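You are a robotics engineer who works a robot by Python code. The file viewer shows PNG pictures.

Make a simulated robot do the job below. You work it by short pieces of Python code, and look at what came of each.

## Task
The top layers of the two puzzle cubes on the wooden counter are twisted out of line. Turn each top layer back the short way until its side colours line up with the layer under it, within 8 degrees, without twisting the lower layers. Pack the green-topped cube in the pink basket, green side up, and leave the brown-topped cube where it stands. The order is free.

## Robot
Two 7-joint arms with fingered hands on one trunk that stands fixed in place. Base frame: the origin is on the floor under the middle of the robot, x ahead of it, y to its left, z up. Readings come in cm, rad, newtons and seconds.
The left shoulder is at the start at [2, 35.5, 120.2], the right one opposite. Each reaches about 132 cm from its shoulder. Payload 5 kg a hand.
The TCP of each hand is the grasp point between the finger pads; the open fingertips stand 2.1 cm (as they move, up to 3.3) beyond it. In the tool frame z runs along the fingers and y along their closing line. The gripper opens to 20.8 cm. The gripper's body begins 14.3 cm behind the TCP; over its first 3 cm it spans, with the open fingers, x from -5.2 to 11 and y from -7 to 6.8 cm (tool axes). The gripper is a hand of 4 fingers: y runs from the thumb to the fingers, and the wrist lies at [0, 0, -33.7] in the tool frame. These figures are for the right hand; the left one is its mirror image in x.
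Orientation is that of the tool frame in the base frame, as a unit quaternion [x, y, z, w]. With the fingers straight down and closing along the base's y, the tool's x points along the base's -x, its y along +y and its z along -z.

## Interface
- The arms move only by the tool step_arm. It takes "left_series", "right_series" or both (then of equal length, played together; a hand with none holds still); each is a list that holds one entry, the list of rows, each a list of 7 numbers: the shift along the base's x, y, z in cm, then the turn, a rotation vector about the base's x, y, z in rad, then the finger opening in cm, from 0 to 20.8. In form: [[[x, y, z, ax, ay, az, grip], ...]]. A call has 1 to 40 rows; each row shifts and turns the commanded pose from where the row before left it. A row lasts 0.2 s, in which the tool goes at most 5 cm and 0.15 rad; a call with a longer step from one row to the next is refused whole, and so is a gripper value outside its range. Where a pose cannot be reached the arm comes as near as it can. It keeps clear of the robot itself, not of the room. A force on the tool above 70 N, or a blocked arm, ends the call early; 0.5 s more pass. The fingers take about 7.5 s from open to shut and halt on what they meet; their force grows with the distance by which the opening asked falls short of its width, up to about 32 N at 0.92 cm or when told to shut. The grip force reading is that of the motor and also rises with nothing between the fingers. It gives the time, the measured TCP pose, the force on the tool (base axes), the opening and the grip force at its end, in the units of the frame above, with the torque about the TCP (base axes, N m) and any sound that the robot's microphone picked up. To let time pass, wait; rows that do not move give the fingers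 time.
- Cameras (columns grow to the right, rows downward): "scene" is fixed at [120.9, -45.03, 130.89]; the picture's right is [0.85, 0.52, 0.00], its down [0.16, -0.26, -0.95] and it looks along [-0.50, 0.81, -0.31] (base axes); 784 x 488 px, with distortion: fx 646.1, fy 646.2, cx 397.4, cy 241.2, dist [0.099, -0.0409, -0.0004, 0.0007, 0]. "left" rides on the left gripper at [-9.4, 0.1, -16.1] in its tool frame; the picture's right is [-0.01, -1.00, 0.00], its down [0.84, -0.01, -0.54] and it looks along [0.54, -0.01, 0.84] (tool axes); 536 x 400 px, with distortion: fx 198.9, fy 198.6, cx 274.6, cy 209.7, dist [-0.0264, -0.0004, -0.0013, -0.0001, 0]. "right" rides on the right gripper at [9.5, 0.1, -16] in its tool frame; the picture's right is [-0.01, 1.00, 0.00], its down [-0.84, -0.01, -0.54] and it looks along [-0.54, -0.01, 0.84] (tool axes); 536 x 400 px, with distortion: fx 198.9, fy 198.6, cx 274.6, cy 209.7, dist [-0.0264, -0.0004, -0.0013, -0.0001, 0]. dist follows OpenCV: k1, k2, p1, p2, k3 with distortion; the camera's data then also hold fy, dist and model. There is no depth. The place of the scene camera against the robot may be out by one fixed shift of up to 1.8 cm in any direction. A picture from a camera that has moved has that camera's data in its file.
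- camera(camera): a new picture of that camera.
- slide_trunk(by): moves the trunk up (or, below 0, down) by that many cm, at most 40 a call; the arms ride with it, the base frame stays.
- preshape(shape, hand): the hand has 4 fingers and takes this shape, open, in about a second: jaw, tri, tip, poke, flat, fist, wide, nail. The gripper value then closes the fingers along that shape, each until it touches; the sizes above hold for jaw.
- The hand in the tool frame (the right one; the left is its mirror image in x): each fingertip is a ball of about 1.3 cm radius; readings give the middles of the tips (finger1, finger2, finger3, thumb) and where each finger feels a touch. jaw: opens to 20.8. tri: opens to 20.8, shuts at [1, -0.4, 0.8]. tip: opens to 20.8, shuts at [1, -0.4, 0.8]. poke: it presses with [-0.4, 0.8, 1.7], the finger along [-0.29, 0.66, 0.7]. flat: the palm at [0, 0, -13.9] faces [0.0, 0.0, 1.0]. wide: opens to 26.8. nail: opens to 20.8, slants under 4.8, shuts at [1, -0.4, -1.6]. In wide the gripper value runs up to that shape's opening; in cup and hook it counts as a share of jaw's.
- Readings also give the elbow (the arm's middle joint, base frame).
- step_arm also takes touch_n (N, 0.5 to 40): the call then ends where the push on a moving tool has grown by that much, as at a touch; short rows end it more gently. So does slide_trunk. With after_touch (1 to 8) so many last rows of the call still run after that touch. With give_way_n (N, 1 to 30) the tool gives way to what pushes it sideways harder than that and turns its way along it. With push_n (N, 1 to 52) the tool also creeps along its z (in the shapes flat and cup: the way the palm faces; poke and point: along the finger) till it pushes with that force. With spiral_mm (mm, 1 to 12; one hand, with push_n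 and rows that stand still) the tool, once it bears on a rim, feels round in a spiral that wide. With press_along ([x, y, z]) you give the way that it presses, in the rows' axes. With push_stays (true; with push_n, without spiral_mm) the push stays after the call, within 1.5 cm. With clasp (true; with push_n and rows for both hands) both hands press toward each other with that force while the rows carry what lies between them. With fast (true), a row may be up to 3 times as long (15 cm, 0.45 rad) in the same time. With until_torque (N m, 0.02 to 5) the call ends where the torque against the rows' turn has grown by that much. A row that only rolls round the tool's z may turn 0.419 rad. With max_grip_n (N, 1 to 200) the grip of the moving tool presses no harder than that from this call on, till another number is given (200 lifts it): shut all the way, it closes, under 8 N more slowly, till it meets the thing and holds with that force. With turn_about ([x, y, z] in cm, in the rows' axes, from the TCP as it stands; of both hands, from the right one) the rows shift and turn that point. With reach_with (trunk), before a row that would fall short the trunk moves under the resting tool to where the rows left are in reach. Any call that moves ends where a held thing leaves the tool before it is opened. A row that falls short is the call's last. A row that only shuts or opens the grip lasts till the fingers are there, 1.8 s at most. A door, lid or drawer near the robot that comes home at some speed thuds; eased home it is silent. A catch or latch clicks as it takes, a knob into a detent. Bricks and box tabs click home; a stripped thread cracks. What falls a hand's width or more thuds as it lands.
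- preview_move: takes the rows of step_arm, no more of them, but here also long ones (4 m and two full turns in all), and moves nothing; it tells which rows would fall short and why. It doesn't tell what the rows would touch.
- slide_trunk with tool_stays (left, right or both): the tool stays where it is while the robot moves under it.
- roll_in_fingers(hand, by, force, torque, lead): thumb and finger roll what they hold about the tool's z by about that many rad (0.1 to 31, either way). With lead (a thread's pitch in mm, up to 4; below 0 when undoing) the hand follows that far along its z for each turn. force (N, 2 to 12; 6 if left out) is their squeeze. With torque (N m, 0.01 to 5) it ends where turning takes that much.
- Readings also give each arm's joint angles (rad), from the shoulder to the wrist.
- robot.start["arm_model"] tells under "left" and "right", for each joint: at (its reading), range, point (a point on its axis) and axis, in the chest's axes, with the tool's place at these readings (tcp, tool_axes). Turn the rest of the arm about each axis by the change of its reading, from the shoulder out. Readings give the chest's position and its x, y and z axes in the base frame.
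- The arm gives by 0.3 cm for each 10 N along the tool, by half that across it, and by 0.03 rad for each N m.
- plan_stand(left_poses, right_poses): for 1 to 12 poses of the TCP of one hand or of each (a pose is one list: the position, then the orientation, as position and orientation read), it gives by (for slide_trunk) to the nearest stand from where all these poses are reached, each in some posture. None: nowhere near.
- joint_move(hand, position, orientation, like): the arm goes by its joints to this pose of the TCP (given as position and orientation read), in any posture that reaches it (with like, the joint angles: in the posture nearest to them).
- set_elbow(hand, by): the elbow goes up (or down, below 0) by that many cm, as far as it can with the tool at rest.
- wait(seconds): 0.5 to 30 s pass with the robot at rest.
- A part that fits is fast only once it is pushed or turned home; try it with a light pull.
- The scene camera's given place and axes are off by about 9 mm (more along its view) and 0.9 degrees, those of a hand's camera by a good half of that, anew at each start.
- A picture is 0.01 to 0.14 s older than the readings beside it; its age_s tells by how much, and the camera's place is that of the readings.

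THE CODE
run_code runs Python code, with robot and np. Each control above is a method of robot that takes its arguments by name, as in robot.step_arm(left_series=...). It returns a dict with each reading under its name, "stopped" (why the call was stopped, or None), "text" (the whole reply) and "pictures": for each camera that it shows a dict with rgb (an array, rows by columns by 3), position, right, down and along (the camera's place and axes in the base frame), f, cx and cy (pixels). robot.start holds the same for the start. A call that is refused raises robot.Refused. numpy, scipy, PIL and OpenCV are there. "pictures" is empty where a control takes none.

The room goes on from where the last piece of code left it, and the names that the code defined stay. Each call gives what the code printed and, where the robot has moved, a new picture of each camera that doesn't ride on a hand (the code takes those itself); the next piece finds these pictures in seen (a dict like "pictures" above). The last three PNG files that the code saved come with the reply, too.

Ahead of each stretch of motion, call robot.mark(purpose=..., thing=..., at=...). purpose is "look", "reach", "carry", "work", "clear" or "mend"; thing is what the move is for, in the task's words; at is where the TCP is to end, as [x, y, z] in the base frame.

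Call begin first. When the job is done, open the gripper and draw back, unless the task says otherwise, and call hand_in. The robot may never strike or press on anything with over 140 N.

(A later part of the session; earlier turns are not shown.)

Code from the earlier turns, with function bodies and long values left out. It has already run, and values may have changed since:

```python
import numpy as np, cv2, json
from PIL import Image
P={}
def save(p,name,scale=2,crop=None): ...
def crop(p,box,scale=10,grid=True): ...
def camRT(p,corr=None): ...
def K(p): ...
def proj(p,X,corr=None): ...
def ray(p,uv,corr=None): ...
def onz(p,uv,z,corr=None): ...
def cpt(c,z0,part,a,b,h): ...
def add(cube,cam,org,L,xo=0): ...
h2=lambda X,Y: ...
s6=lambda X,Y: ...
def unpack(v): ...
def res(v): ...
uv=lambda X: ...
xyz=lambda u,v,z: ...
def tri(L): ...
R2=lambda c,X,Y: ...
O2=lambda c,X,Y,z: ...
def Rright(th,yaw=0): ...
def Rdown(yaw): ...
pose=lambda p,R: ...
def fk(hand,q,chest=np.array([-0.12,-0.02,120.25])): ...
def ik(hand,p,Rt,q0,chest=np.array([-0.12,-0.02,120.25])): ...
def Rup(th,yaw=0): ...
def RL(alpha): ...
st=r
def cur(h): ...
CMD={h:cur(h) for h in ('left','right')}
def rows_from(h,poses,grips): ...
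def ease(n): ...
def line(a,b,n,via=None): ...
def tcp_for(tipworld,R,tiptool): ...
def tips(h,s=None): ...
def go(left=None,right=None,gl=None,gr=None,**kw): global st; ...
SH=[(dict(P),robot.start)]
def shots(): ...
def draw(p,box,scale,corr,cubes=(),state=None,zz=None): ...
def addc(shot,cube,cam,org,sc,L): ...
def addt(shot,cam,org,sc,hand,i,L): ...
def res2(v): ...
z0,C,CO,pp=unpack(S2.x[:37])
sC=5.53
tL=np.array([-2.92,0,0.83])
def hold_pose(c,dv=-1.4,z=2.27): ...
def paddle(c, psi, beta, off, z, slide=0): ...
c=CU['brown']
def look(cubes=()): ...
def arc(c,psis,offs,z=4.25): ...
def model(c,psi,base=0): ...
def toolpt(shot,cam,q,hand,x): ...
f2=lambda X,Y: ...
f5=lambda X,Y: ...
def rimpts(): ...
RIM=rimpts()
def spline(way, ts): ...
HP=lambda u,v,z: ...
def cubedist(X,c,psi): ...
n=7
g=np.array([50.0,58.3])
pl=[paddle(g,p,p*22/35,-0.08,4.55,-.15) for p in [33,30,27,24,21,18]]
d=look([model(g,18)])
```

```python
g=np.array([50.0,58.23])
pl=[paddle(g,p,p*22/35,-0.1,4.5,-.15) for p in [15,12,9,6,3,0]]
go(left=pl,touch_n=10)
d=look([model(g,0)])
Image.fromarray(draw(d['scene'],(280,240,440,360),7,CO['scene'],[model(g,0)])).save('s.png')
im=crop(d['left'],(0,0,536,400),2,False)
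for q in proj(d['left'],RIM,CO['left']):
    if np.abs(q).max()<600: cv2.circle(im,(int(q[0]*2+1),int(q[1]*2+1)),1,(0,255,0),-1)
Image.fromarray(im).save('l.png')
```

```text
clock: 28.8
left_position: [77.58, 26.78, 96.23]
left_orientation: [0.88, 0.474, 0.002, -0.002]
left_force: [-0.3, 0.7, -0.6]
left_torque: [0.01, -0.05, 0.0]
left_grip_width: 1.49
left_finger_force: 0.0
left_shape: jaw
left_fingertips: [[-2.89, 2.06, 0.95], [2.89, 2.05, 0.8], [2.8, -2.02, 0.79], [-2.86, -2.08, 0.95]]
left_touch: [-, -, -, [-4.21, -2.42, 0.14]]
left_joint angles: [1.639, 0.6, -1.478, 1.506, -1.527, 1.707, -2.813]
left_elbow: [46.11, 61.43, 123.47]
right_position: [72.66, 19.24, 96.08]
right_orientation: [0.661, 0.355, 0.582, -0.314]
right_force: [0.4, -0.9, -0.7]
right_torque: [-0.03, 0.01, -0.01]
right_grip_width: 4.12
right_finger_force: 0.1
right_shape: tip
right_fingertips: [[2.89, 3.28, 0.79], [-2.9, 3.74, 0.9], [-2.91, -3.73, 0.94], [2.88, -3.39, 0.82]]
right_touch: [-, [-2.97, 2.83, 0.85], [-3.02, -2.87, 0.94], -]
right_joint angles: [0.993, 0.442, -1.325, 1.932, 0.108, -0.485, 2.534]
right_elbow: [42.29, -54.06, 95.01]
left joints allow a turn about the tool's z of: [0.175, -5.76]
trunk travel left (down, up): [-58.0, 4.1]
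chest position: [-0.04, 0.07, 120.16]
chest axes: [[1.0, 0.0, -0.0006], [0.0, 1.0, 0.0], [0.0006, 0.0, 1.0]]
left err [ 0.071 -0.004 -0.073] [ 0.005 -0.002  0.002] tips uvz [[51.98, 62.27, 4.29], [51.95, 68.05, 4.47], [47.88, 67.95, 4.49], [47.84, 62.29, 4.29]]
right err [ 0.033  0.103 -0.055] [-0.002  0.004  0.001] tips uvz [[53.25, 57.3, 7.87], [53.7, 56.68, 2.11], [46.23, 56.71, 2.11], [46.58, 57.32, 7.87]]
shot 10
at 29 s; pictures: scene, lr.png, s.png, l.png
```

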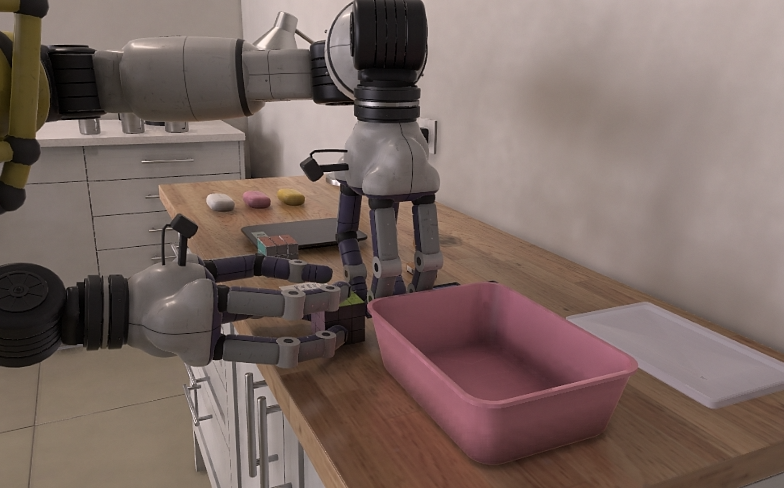

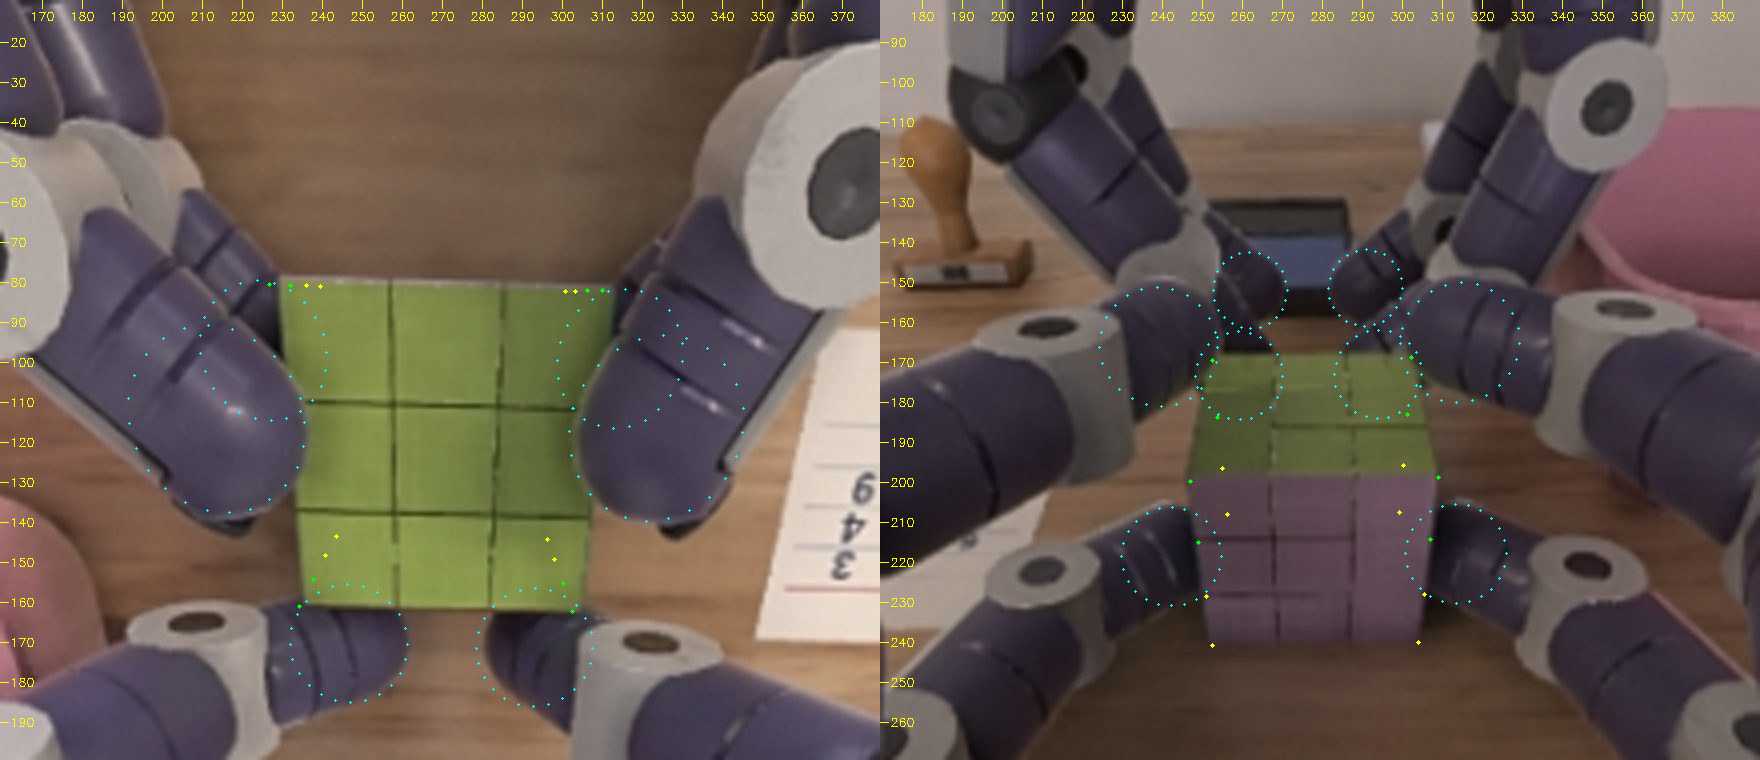

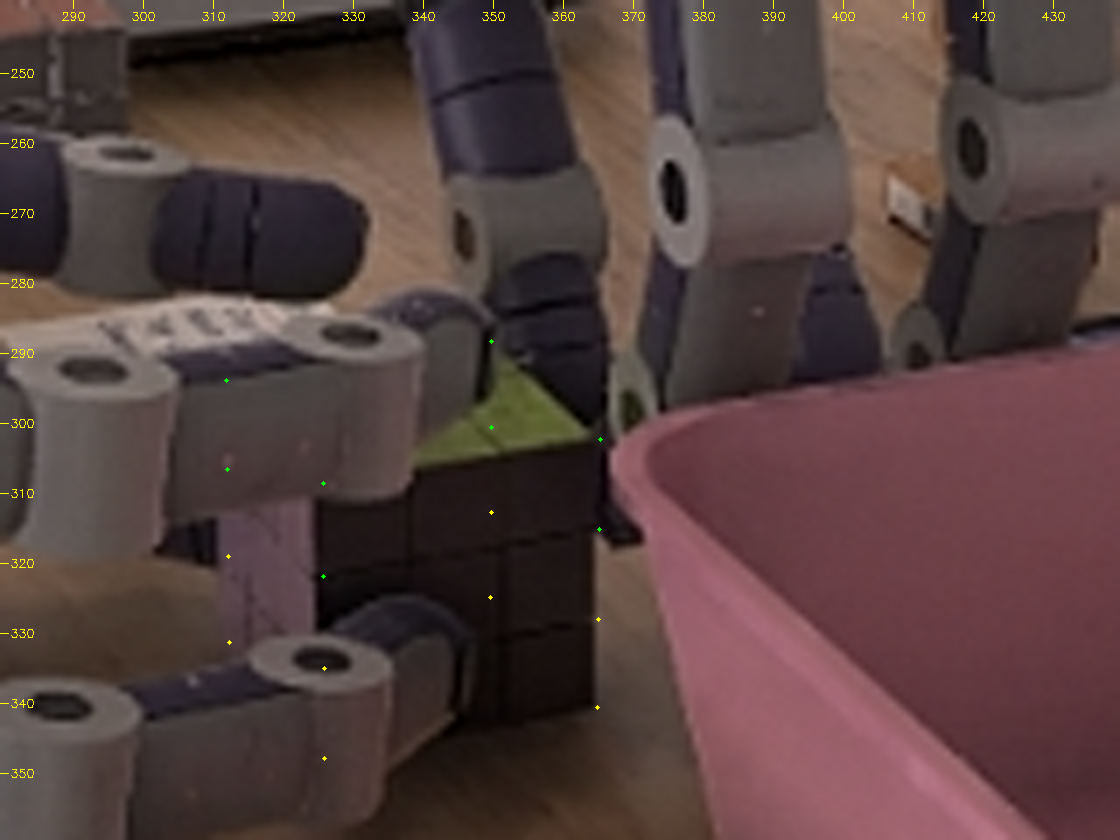

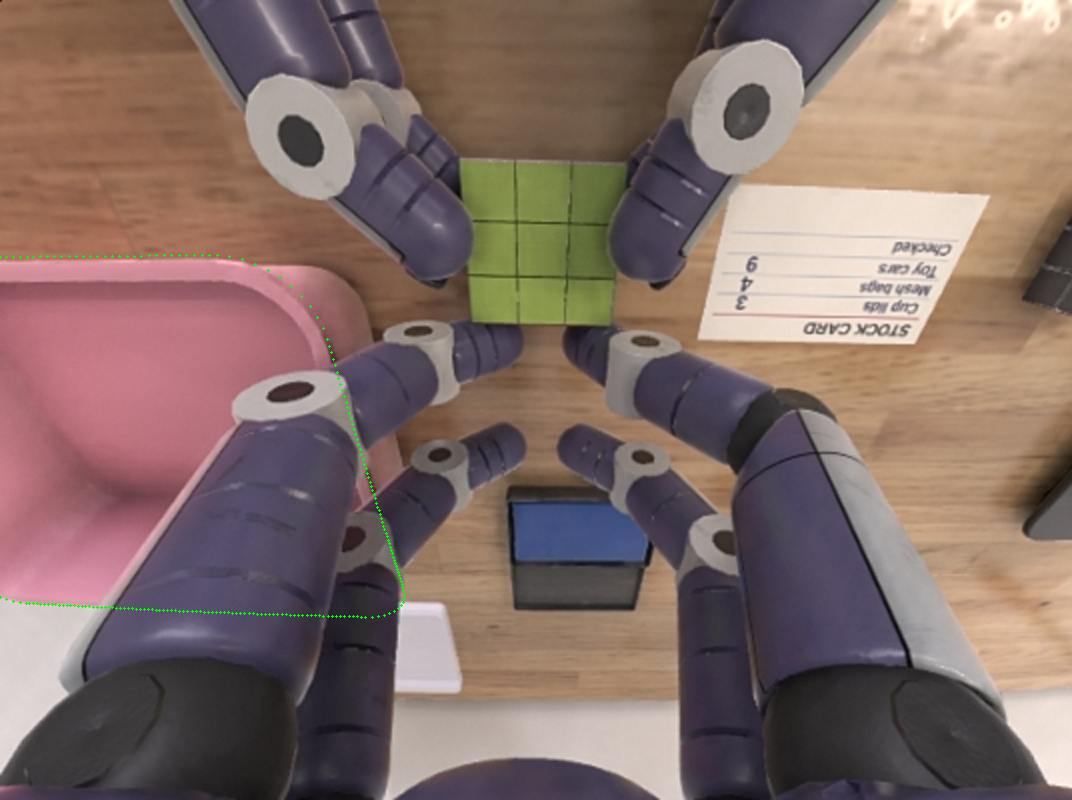

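```python
print('rim inner',[uv(onz(P['left'],np.array([300+X/6-.5,Y/6-.5]),z0+7.85,CO['left']))[:2] for X,Y in ((300,150),(640,520),(900,520),(1300,90))])
print('far rim scene outer/inner',[uv(onz(P['scene'],h2(X,Y),z0+7.85,CO['scene']))[:2] for X,Y in ((1130,637),(1125,645),(1250,703),(1120,785),(1120,773))])
print('far rim right',uv(onz(SH[6][0]['right'],np.array(f5(1680,110)),z0+7.85,CO['right'])),'left',uv(onz(SH[10][0]['left'],h2(50,603),z0+7.85,CO['left'])))
def fingerpts(pz,gw,hand):
    y=gw/2+1.3; k=(gw-1.6)/6.4; out=[]
    fin=[(y,.8),(y+2.7-.2*k,-1.5-.2*k),(6.55+2.4*k,-6.6-.6*k),(5,-13.5)]; th=[(y,.8),(y+1.5-.5*k,-2.2),(6.9+2.4*k,-6.6-1.1*k),(5,-13.5)]
    m=1 if hand=='right' else -1
    for x,sg,L in ((2.9,1,fin),(-2.9,1,fin),(-2.9,-1,fin),(2.9,-1,th)):
        L=np.array(L)
        for a,b in zip(L[:-1],L[1:]):
            for s in np.linspace(0,1,8): q=a+(b-a)*s; out.append([m*x,sg*q[0],q[1]])
    return pz[0]+pz[1].apply(np.array(out))
from scipy.spatial.distance import cdist
g=np.array([49.97,58.2])
LP=lambda u,v,z,al:(tcp_for(xyz(u,v,z0+z),RL(al),tL),RL(al))
LT=lambda u,v,z,al:(xyz(u,v,z0+z+.83),RL(al))
pl=spline([CMD['left'],LT(49.7,65.8,5.0,0),LT(48.6,65.8,8.0,10),LT(47.3,62.5,8.6,52),LP(g[0],g[1]+.2,7.8,86),LP(g[0],g[1],6.6,90),LP(g[0],g[1],4.6,90)],[0,2,6,12,17,19,22])
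gl=[1.6]*4+[min(7.6,1.6+.5*(i+1)) for i in range(18)]
pr=spline([CMD['right'],CMD['right'],HP(50,53,2.4),HP(50,42,5),HP(50,42,5)],[0,8,10,16,22]); gr=[4.6,5.2,5.8,6.4,7.0,7.5]+[7.5]*16
for i in range(22):
    F=fingerpts(pl[i],gl[i],'left'); G=fingerpts(pr[i],gr[i],'right')
    print(i,'rim %.1f cube %.1f hands %.1f'%(cdist(F,RIM).min()-1.4,min(cubedist(X,g,0) for X in F)-1.3,cdist(F,G).min()-2.8))
for v in (67.8,68.1,68.4): print(v,cdist(fingerpts(LP(68,v,4.9,90),6.6,'left'),RIM).min()-1.35-.7)
ext=[LP(g[0],g[1],15,90),LP(68,68.1,15,90),LP(68,68.1,4.6,90)]
rl=rows_from('left',pl+ext,gl+[5]*3); print(max(np.linalg.norm(x[3:6]) for x in rl))
print(robot.preview_move(right_series=[rows_from('right',pr+[pr[-1]]*3,gr+[7.5]*3)],left_series=[rl])['text'])
```

```text
rim inner [array([58.203, 71.792]), array([58.118, 62.586]), array([61.107, 58.441]), array([69.004, 58.574])]
far rim scene outer/inner [array([71.29 , 78.478]), array([72.098, 77.443]), array([80.484, 78.641]), array([84.589, 66.799]), array([83.717, 67.518])]
far rim right [66.037 78.457 98.823] left [80.031 78.174 98.823]
0 rim 1.0 cube 0.4 hands 2.6
1 rim 1.2 cube 0.6 hands 2.9
2 rim 1.5 cube 0.7 hands 3.0
3 rim 2.0 cube 1.0 hands 3.0
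4 rim 2.4 cube 1.4 hands 2.9
5 rim 2.6 cube 1.7 hands 2.6
6 rim 2.6 cube 1.7 hands 2.1
7 rim 2.7 cube 1.7 hands 1.4
8 rim 2.8 cube 1.8 hands 1.8
9 rim 2.9 cube 1.8 hands 2.9
10 rim 3.2 cube 1.8 hands 3.9
11 rim 3.5 cube 1.8 hands 5.0
12 rim 3.8 cube 1.8 hands 5.9
13 rim 4.3 cube 1.7 hands 6.6
14 rim 4.8 cube 1.6 hands 6.9
15 rim 5.3 cube 1.8 hands 6.5
16 rim 5.7 cube 1.8 hands 5.6
17 rim 5.9 cube 1.6 hands 5.0
18 rim 6.1 cube 1.3 hands 4.6
19 rim 6.1 cube 1.1 hands 4.5
20 rim 6.1 cube 1.0 hands 4.4
21 rim 6.1 cube 1.0 hands 4.2
67.8 0.39346851561229124
68.1 0.6912528081548965
68.4 0.5422967948332624
0.14077915508169772
every row is in reach
left fingertips at the last pose, as now bent (base frame): [[95.5, 21.0, 95.4], [90.6, 24.1, 95.5], [88.4, 20.8, 95.5], [93.1, 17.5, 95.4]]
right fingertips at the last pose, as now bent (base frame): [[68.0, 6.2, 101.7], [68.0, 5.5, 95.9], [61.8, 9.6, 95.9], [62.5, 9.9, 101.7]]
at 29 s; pictures: scene
```

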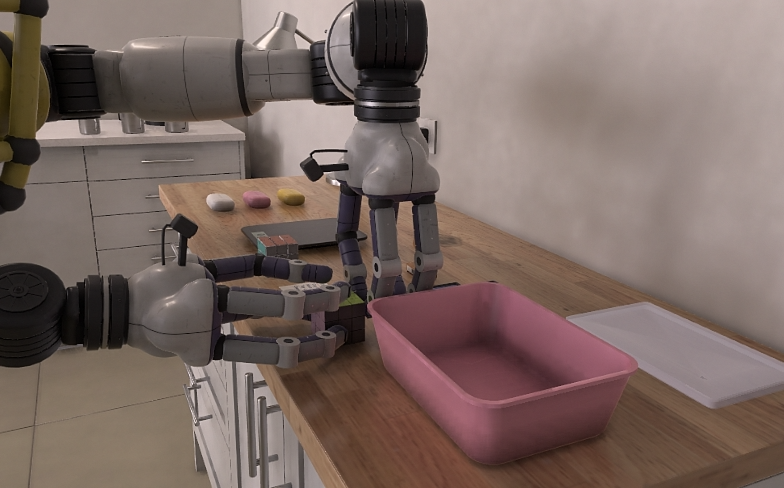

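```python
robot.mark(purpose='clear',thing='green-topped cube',at=[float(a) for a in HP(50,42,5)[0]])
go(left=spline([CMD['left'],LT(49.7,65.8,5.0,0),LT(48.6,65.8,8.0,10)],[0,2,6]),right=[CMD['right']]*6,gl=[1.6]*4+[2.1,2.6],gr=[4.6,5.2,5.8,6.4,7.0,7.5])
if st['right_grip_width']>7.1 and not st['stopped']:
    pl=spline([CMD['left'],LT(48.4,65.6,8.2,17),LT(47.3,62.5,8.6,52),LP(g[0],g[1]+.2,7.8,86),LP(g[0],g[1],6.6,90),LP(g[0],g[1],4.6,90)],[0,2,7,12,14,17])
    gl=[min(7.6,2.6+.5*(i+1)) for i in range(17)]
    pr=spline([CMD['right'],HP(50,53,2.4),HP(50,42,5),HP(50,42,5)],[0,3,9,17])
    robot.mark(purpose='reach',thing='green-topped cube',at=[float(a) for a in pl[-1][0]])
    go(left=pl,right=pr,gl=gl)
d=shots()
a=draw(d['left'],(160,90,380,280),4,CO['left'],[model(g,0)],st); b=draw(d['right'],(170,70,390,260),4,CO['right'],[model(g,0)],st)
Image.fromarray(np.hstack([a,b])).save('lr.png')
Image.fromarray(draw(d['scene'],(240,215,420,360),7,CO['scene'],[model(c,0),model(g,0)],st)).save('s.png')
```

```text
clock: 30.6
left_position: [76.85, 28.08, 99.81]
left_orientation: [0.836, 0.548, -0.001, 0.002]
left_force: [-0.2, 0.5, -1.0]
left_torque: [-0.08, 0.02, -0.02]
left_grip_width: 2.72
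left_finger_force: 0.0
left_shape: jaw
left_fingertips: [[-2.92, 2.61, 0.87], [2.98, 2.65, 0.74], [2.96, -2.7, 0.79], [-2.91, -2.59, 0.86]]
left_joint angles: [1.674, 0.621, -1.456, 1.513, -1.494, 1.747, -2.649]
left_elbow: [45.15, 62.13, 124.8]
right_position: [72.68, 19.27, 96.06]
right_orientation: [0.661, 0.355, 0.582, -0.314]
right_force: [0.4, 0.4, -0.4]
right_torque: [0.02, -0.01, 0.0]
right_grip_width: 7.08
right_finger_force: 0.0
right_shape: tip
right_fingertips: [[2.92, 5.05, 0.85], [-2.91, 3.88, 0.5], [-2.9, -3.78, 0.5], [2.9, -5.01, 0.9]]
right_touch: [-, [-3.0, 2.84, 0.6], [-3.04, -2.82, 0.49], -]
right_joint angles: [0.993, 0.442, -1.325, 1.93, 0.108, -0.483, 2.534]
right_elbow: [42.61, -53.88, 95.08]
left joints allow a turn about the tool's z of: [0.349, -5.585]
right joints allow a turn about the tool's z of: [2.094, -6.283]
trunk travel left (down, up): [-58.0, 4.1]
chest position: [-0.03, 0.08, 120.15]
chest axes: [[1.0, 0.0, -0.0007], [0.0, 1.0, -0.0001], [0.0007, 0.0001, 1.0]]
left err [0.006 0.034 0.007] [-0.004 -0.001 -0.   ] tips uvz [[51.67, 63.41, 7.98], [50.68, 69.22, 8.09], [45.42, 68.28, 8.03], [46.54, 62.51, 7.98]]
right err [ 0.053  0.133 -0.075] [-0.002  0.004  0.001] tips uvz [[55.02, 57.4, 7.87], [53.85, 56.32, 2.13], [46.19, 56.31, 2.15], [44.96, 57.43, 7.86]]
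shot 11
at 31 s; pictures: scene, lr.png, s.png
```

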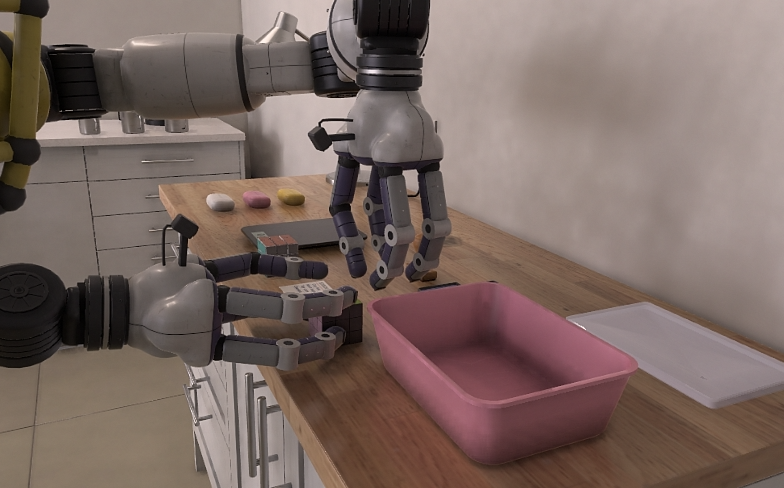

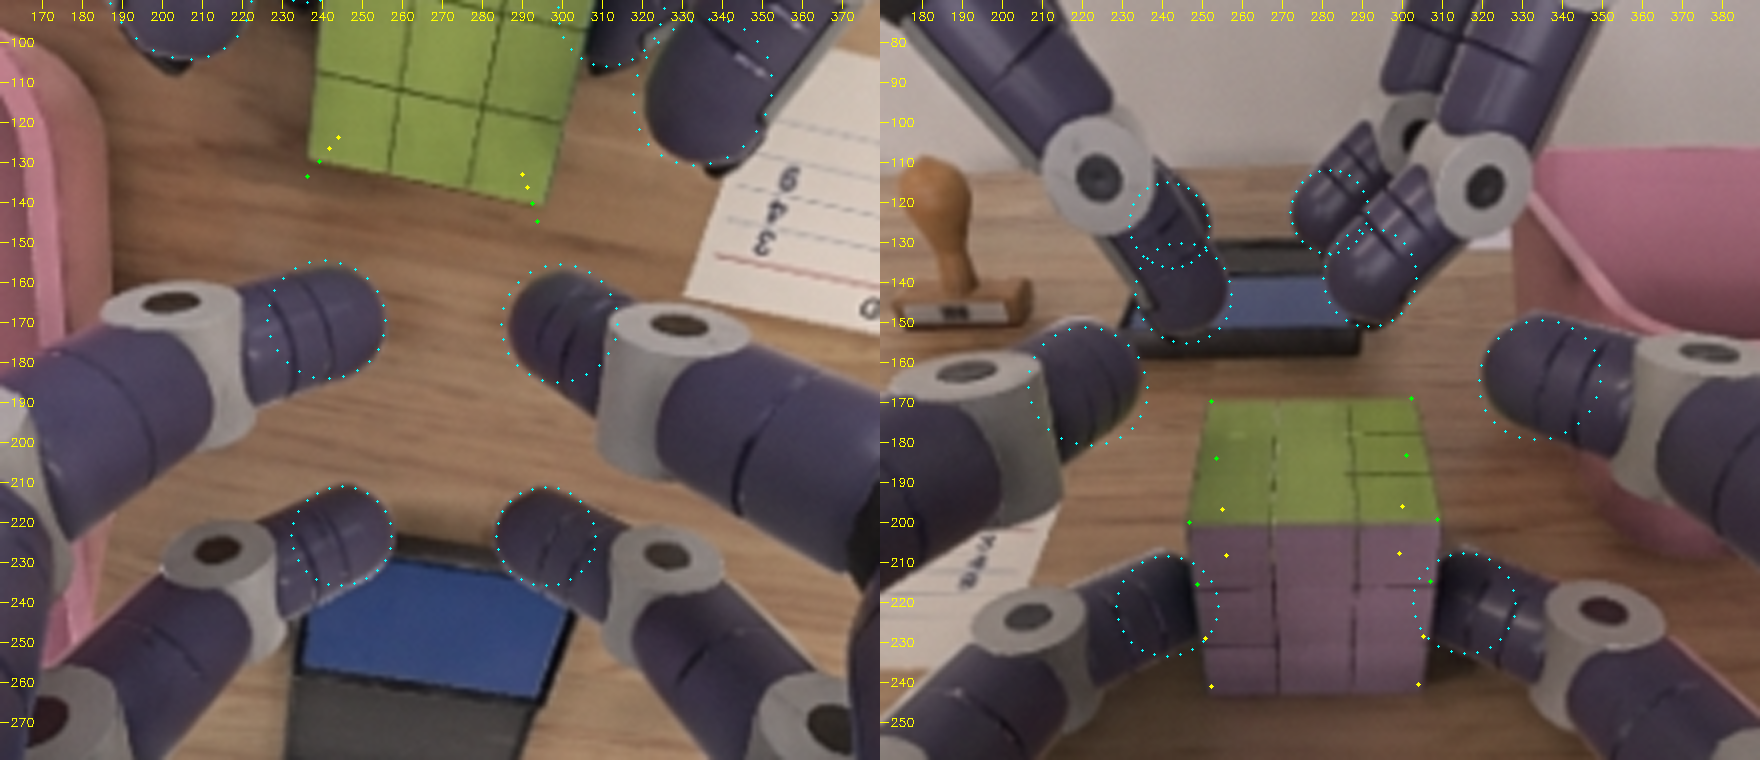

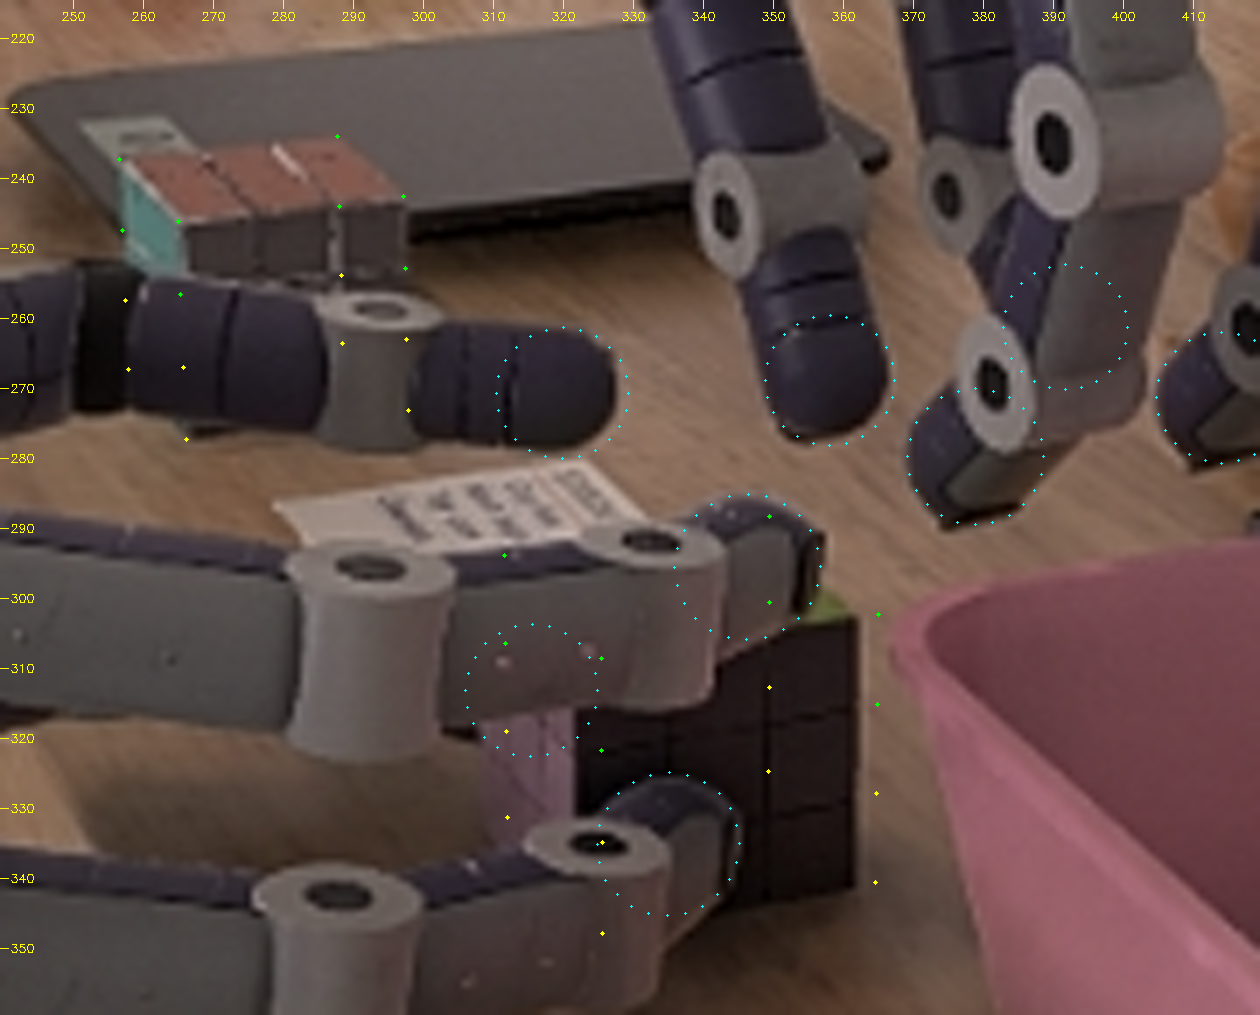

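```python
st=robot.wait(seconds=1.0)
for k in ('clock','right_grip_width','right_finger_force','right_fingertips','right_touch','right_force'): print(k,st.get(k))
d=shots()
a=crop(d['left'],(190,30,350,150),6); b=crop(d['right'],(200,150,360,270),6)
Image.fromarray(np.hstack([a,b])).save('lr.png')
```

```text
clock 31.6
right_grip_width 7.4
right_finger_force 0.1
right_fingertips [[2.92, 5.05, 0.85], [-2.91, 5.0, 0.81], [-2.92, -5.05, 0.86], [2.9, -5.01, 0.9]]
right_touch None
right_force [1.1, 0.9, 0.4]
shot 12
at 32 s; pictures: scene, lr.png
```

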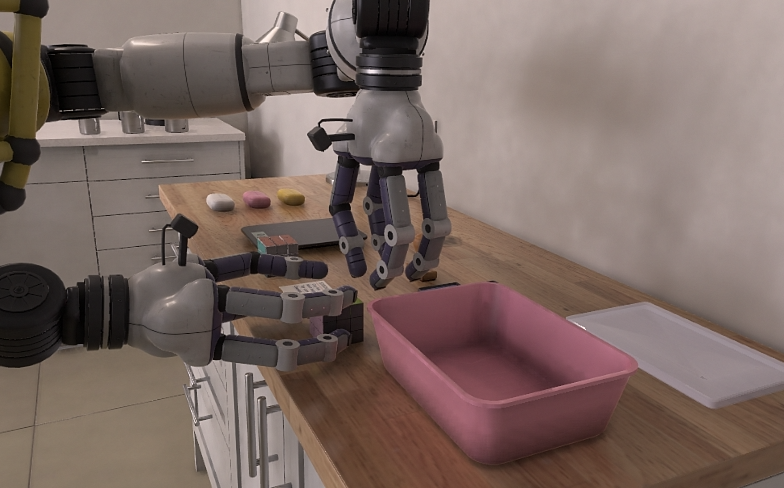

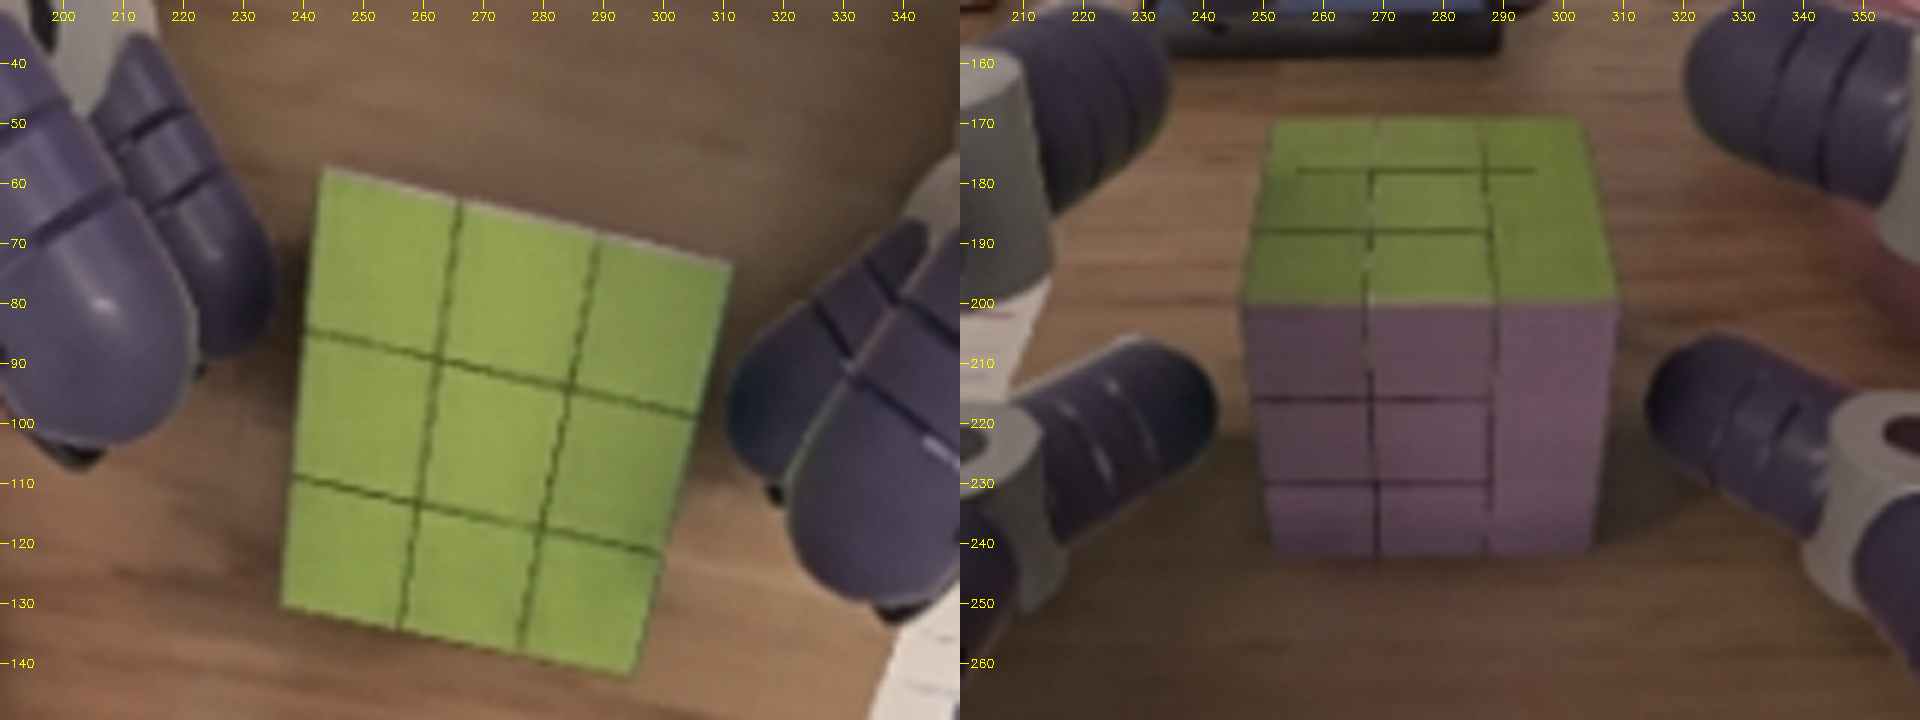

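```python
Q=np.array([uv(onz(d['left'],np.array([190+X/6-.5,30+Y/6-.5]),z0+sC,CO['left']))[:2] for X,Y in ((322,168),(733,268),(632,678),(280,605))]); print(Q,Q.mean(0))
Q2=np.array([uv(onz(d['right'],np.array([200+(X-960)/6-.5,150+Y/6-.5]),z0+sC,CO['right']))[:2] for X,Y in ((1272,119),(1583,117),(1619,302),(1240,305))]); print(Q2,Q2.mean(0))
g=Q.mean(0); assert np.linalg.norm(g-[50,58])<.6
pl=spline([CMD['left'],LT(48.4,65.6,8.2,17),LT(47.3,62.5,8.6,52),LP(g[0],g[1]+.2,7.8,86),LP(g[0],g[1],6.6,90),LP(g[0],g[1],4.55,90)],[0,2,7,12,14,17])
gl=[min(7.4,2.6+.5*(i+1)) for i in range(17)]
pr=spline([CMD['right'],HP(50,53,2.4),HP(50,42,5),HP(50,42,5)],[0,3,9,17])
robot.mark(purpose='reach',thing='green-topped cube',at=[float(a) for a in pl[-1][0]])
go(left=pl,right=pr,gl=gl)
d=shots()
a=draw(d['left'],(160,90,380,280),4,CO['left'],[model(g,0)],st); b=draw(d['right'],(170,70,390,260),4,CO['right'],[model(g,0)],st)
Image.fromarray(np.hstack([a,b])).save('lr.png')
Image.fromarray(draw(d['scene'],(240,215,420,360),7,CO['scene'],[model(c,0),model(g,0)],st)).save('s.png')
```

```text
[[52.658 55.06 ]
 [47.114 55.11 ]
 [47.15  60.639]
 [52.699 60.583]] [49.905 57.848]
[[47.12  61.077]
 [52.861 60.979]
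 [52.774 55.34 ]
 [47.16  55.386]] [49.979 58.196]
clock: 35.5
left_position: [71.09, 22.26, 96.39]
left_orientation: [0.289, 0.957, 0.002, -0.002]
left_force: [-0.1, -0.1, -0.5]
left_torque: [0.04, -0.08, 0.0]
left_grip_width: 7.29
left_finger_force: 0.1
left_shape: jaw
left_fingertips: [[-2.88, 5.0, 0.9], [2.87, 4.92, 0.9], [2.89, -5.06, 0.92], [-2.82, -5.0, 0.79]]
left_joint angles: [1.672, 0.606, -1.513, 1.677, -1.477, 1.679, -1.08]
left_elbow: [45.52, 61.25, 124.97]
right_position: [64.62, 7.07, 98.91]
right_orientation: [0.661, 0.355, 0.582, -0.314]
right_force: [0.5, -0.2, 0.3]
right_torque: [-0.04, -0.06, 0.01]
right_grip_width: 7.44
right_finger_force: 0.0
right_shape: tip
right_fingertips: [[2.92, 5.05, 0.85], [-2.91, 5.0, 0.81], [-2.92, -5.05, 0.86], [2.9, -5.13, 0.96]]
right_joint angles: [0.948, 0.721, -1.29, 2.239, 0.12, -0.511, 2.56]
right_elbow: [35.38, -66.34, 97.38]
left joints allow a turn about the tool's z of: [1.92, -4.014]
right joints allow a turn about the tool's z of: [2.094, -6.283]
trunk travel left (down, up): [-58.0, 4.1]
chest position: [-0.03, 0.07, 120.18]
chest axes: [[1.0, 0.0, -0.0007], [0.0, 1.0, 0.0], [0.0007, 0.0, 1.0]]
left err [-0.019 -0.046  0.037] [ 0.005  0.003 -0.002] tips uvz [[49.88, 62.8, 4.52], [44.13, 62.73, 4.54], [44.09, 52.75, 4.5], [49.8, 52.8, 4.6]]
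right err [ 0.013  0.049 -0.075] [-0.002  0.004  0.001] tips uvz [[55.04, 42.78, 10.72], [54.98, 42.01, 4.94], [44.93, 42.04, 4.94], [44.86, 42.87, 10.7]]
shot 13
at 35 s; pictures: scene, lr.png, s.png
```

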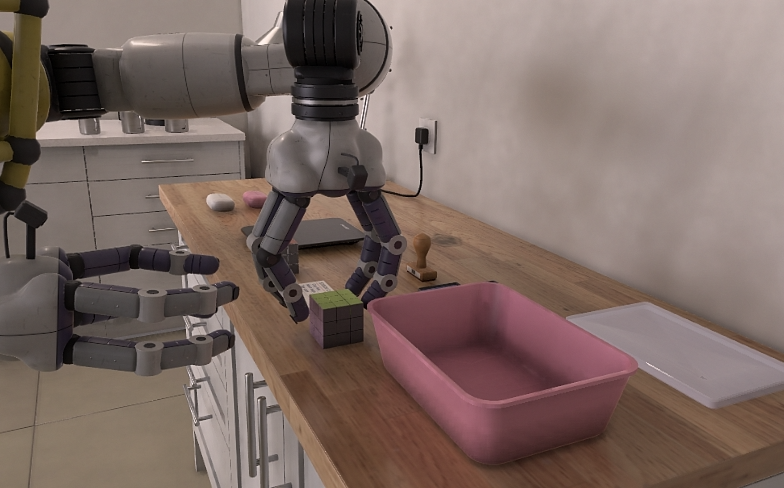

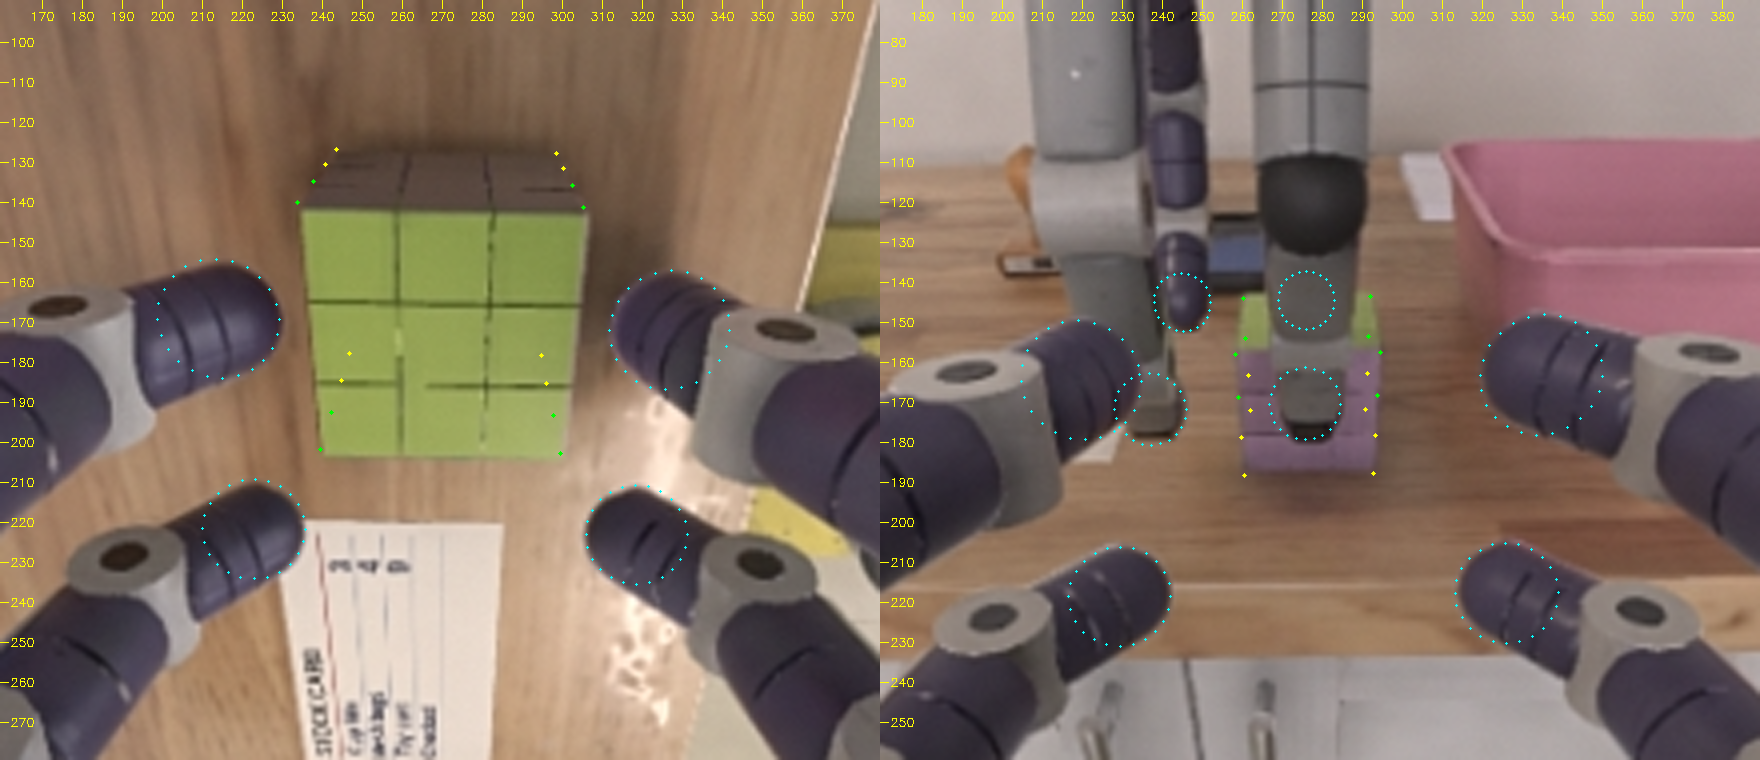

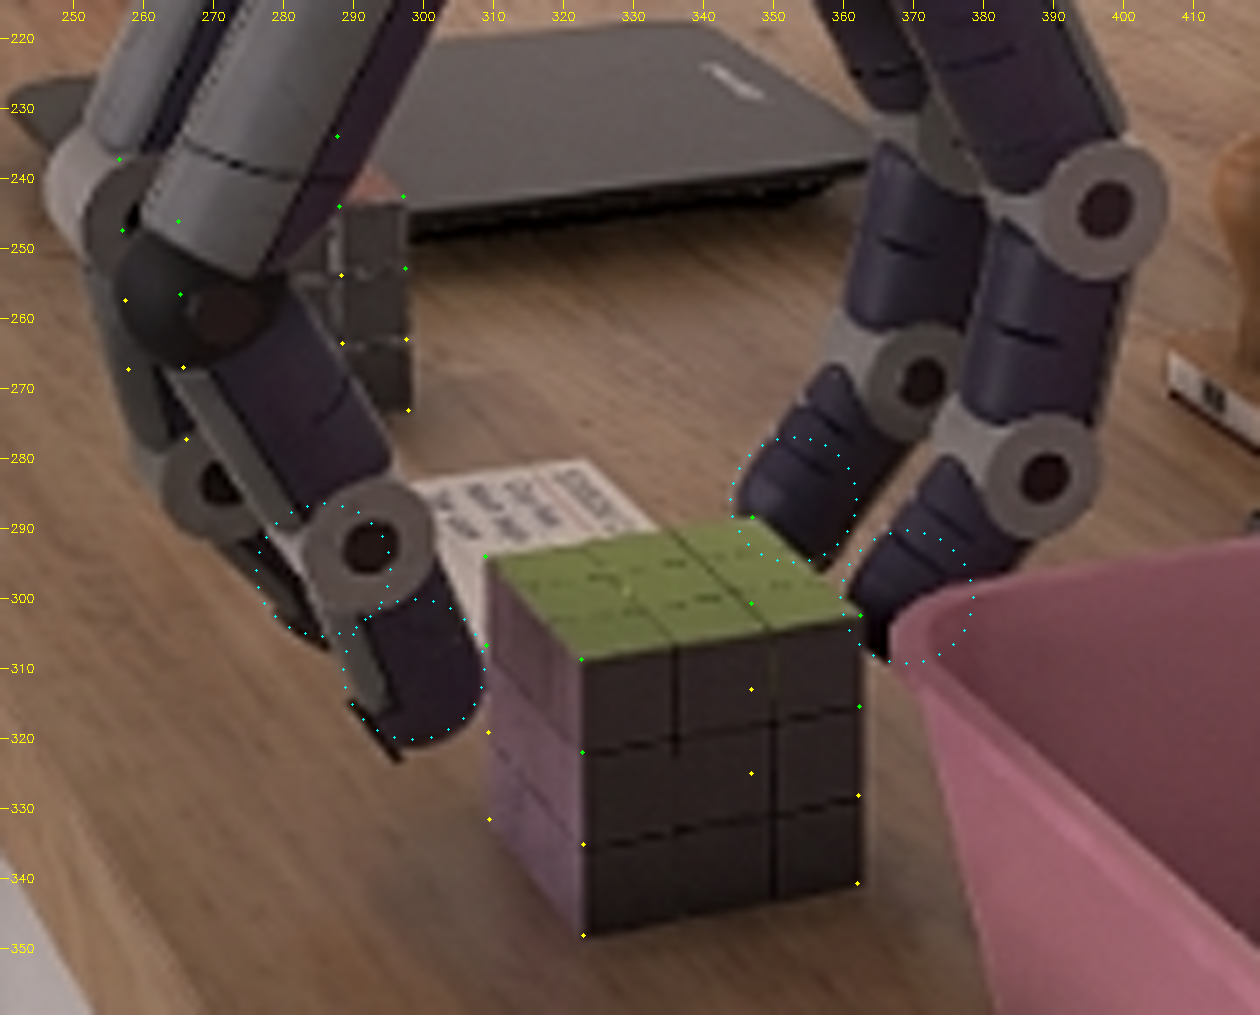

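```python
go(left=[CMD['left']]*4,gl=[5.8,4.6,4.6,4.6],max_grip_n=14)
d=shots()
a=draw(d['left'],(160,90,380,280),4,CO['left'],[model(g,0)],st); b=draw(d['scene'],(270,255,390,350),8,CO['scene'],[model(g,0)],st)
Image.fromarray(np.hstack([a,b])).save('lr.png')
```

```text
clock: 37.8
left_position: [71.14, 22.29, 96.42]
left_orientation: [0.289, 0.957, 0.002, -0.001]
left_force: [-0.4, 0.2, 0.7]
left_mean force: [-0.09, -0.2, 0.12]
left_torque: [-0.03, -0.04, 0.03]
left_grip_width: 4.67
left_finger_force: 4.0
left_shape: jaw
left_fingertips: [[-2.89, 3.75, 0.87], [2.91, 2.63, 0.58], [2.94, -2.69, 0.68], [-2.95, -3.82, 0.94]]
left_touch: [[-2.89, 2.87, 0.92], -, -, [-2.87, -2.83, 0.83]]
left_joint angles: [1.672, 0.607, -1.513, 1.676, -1.478, 1.679, -1.082]
left_elbow: [45.52, 61.25, 124.97]
right_position: [64.62, 7.07, 98.91]
right_orientation: [0.661, 0.355, 0.582, -0.314]
right_force: [0.3, 0.0, 0.2]
right_mean force: [0.12, -0.13, -0.13]
right_torque: [-0.01, 0.0, -0.03]
right_grip_width: 7.44
right_finger_force: 0.0
right_shape: tip
right_fingertips: [[2.92, 5.05, 0.85], [-2.91, 5.0, 0.81], [-2.92, -5.05, 0.86], [2.9, -5.13, 0.96]]
right_joint angles: [0.948, 0.721, -1.29, 2.239, 0.12, -0.511, 2.56]
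right_elbow: [35.38, -66.34, 97.38]
left joints allow a turn about the tool's z of: [1.92, -4.014]
trunk travel left (down, up): [-58.0, 4.1]
chest position: [-0.03, 0.07, 120.18]
chest axes: [[1.0, 0.0, -0.0007], [0.0, 1.0, 0.0], [0.0007, 0.0, 1.0]]
left err [ 0.031 -0.016  0.067] [ 0.004  0.001 -0.002] tips uvz [[49.91, 61.6, 4.58], [44.11, 60.49, 4.88], [44.07, 55.17, 4.77], [49.96, 54.03, 4.49]]
right err [ 0.013  0.049 -0.075] [-0.002  0.004  0.001] tips uvz [[55.04, 42.78, 10.72], [54.98, 42.01, 4.94], [44.93, 42.04, 4.94], [44.86, 42.87, 10.7]]
shot 14
at 38 s; pictures: scene, lr.png
```

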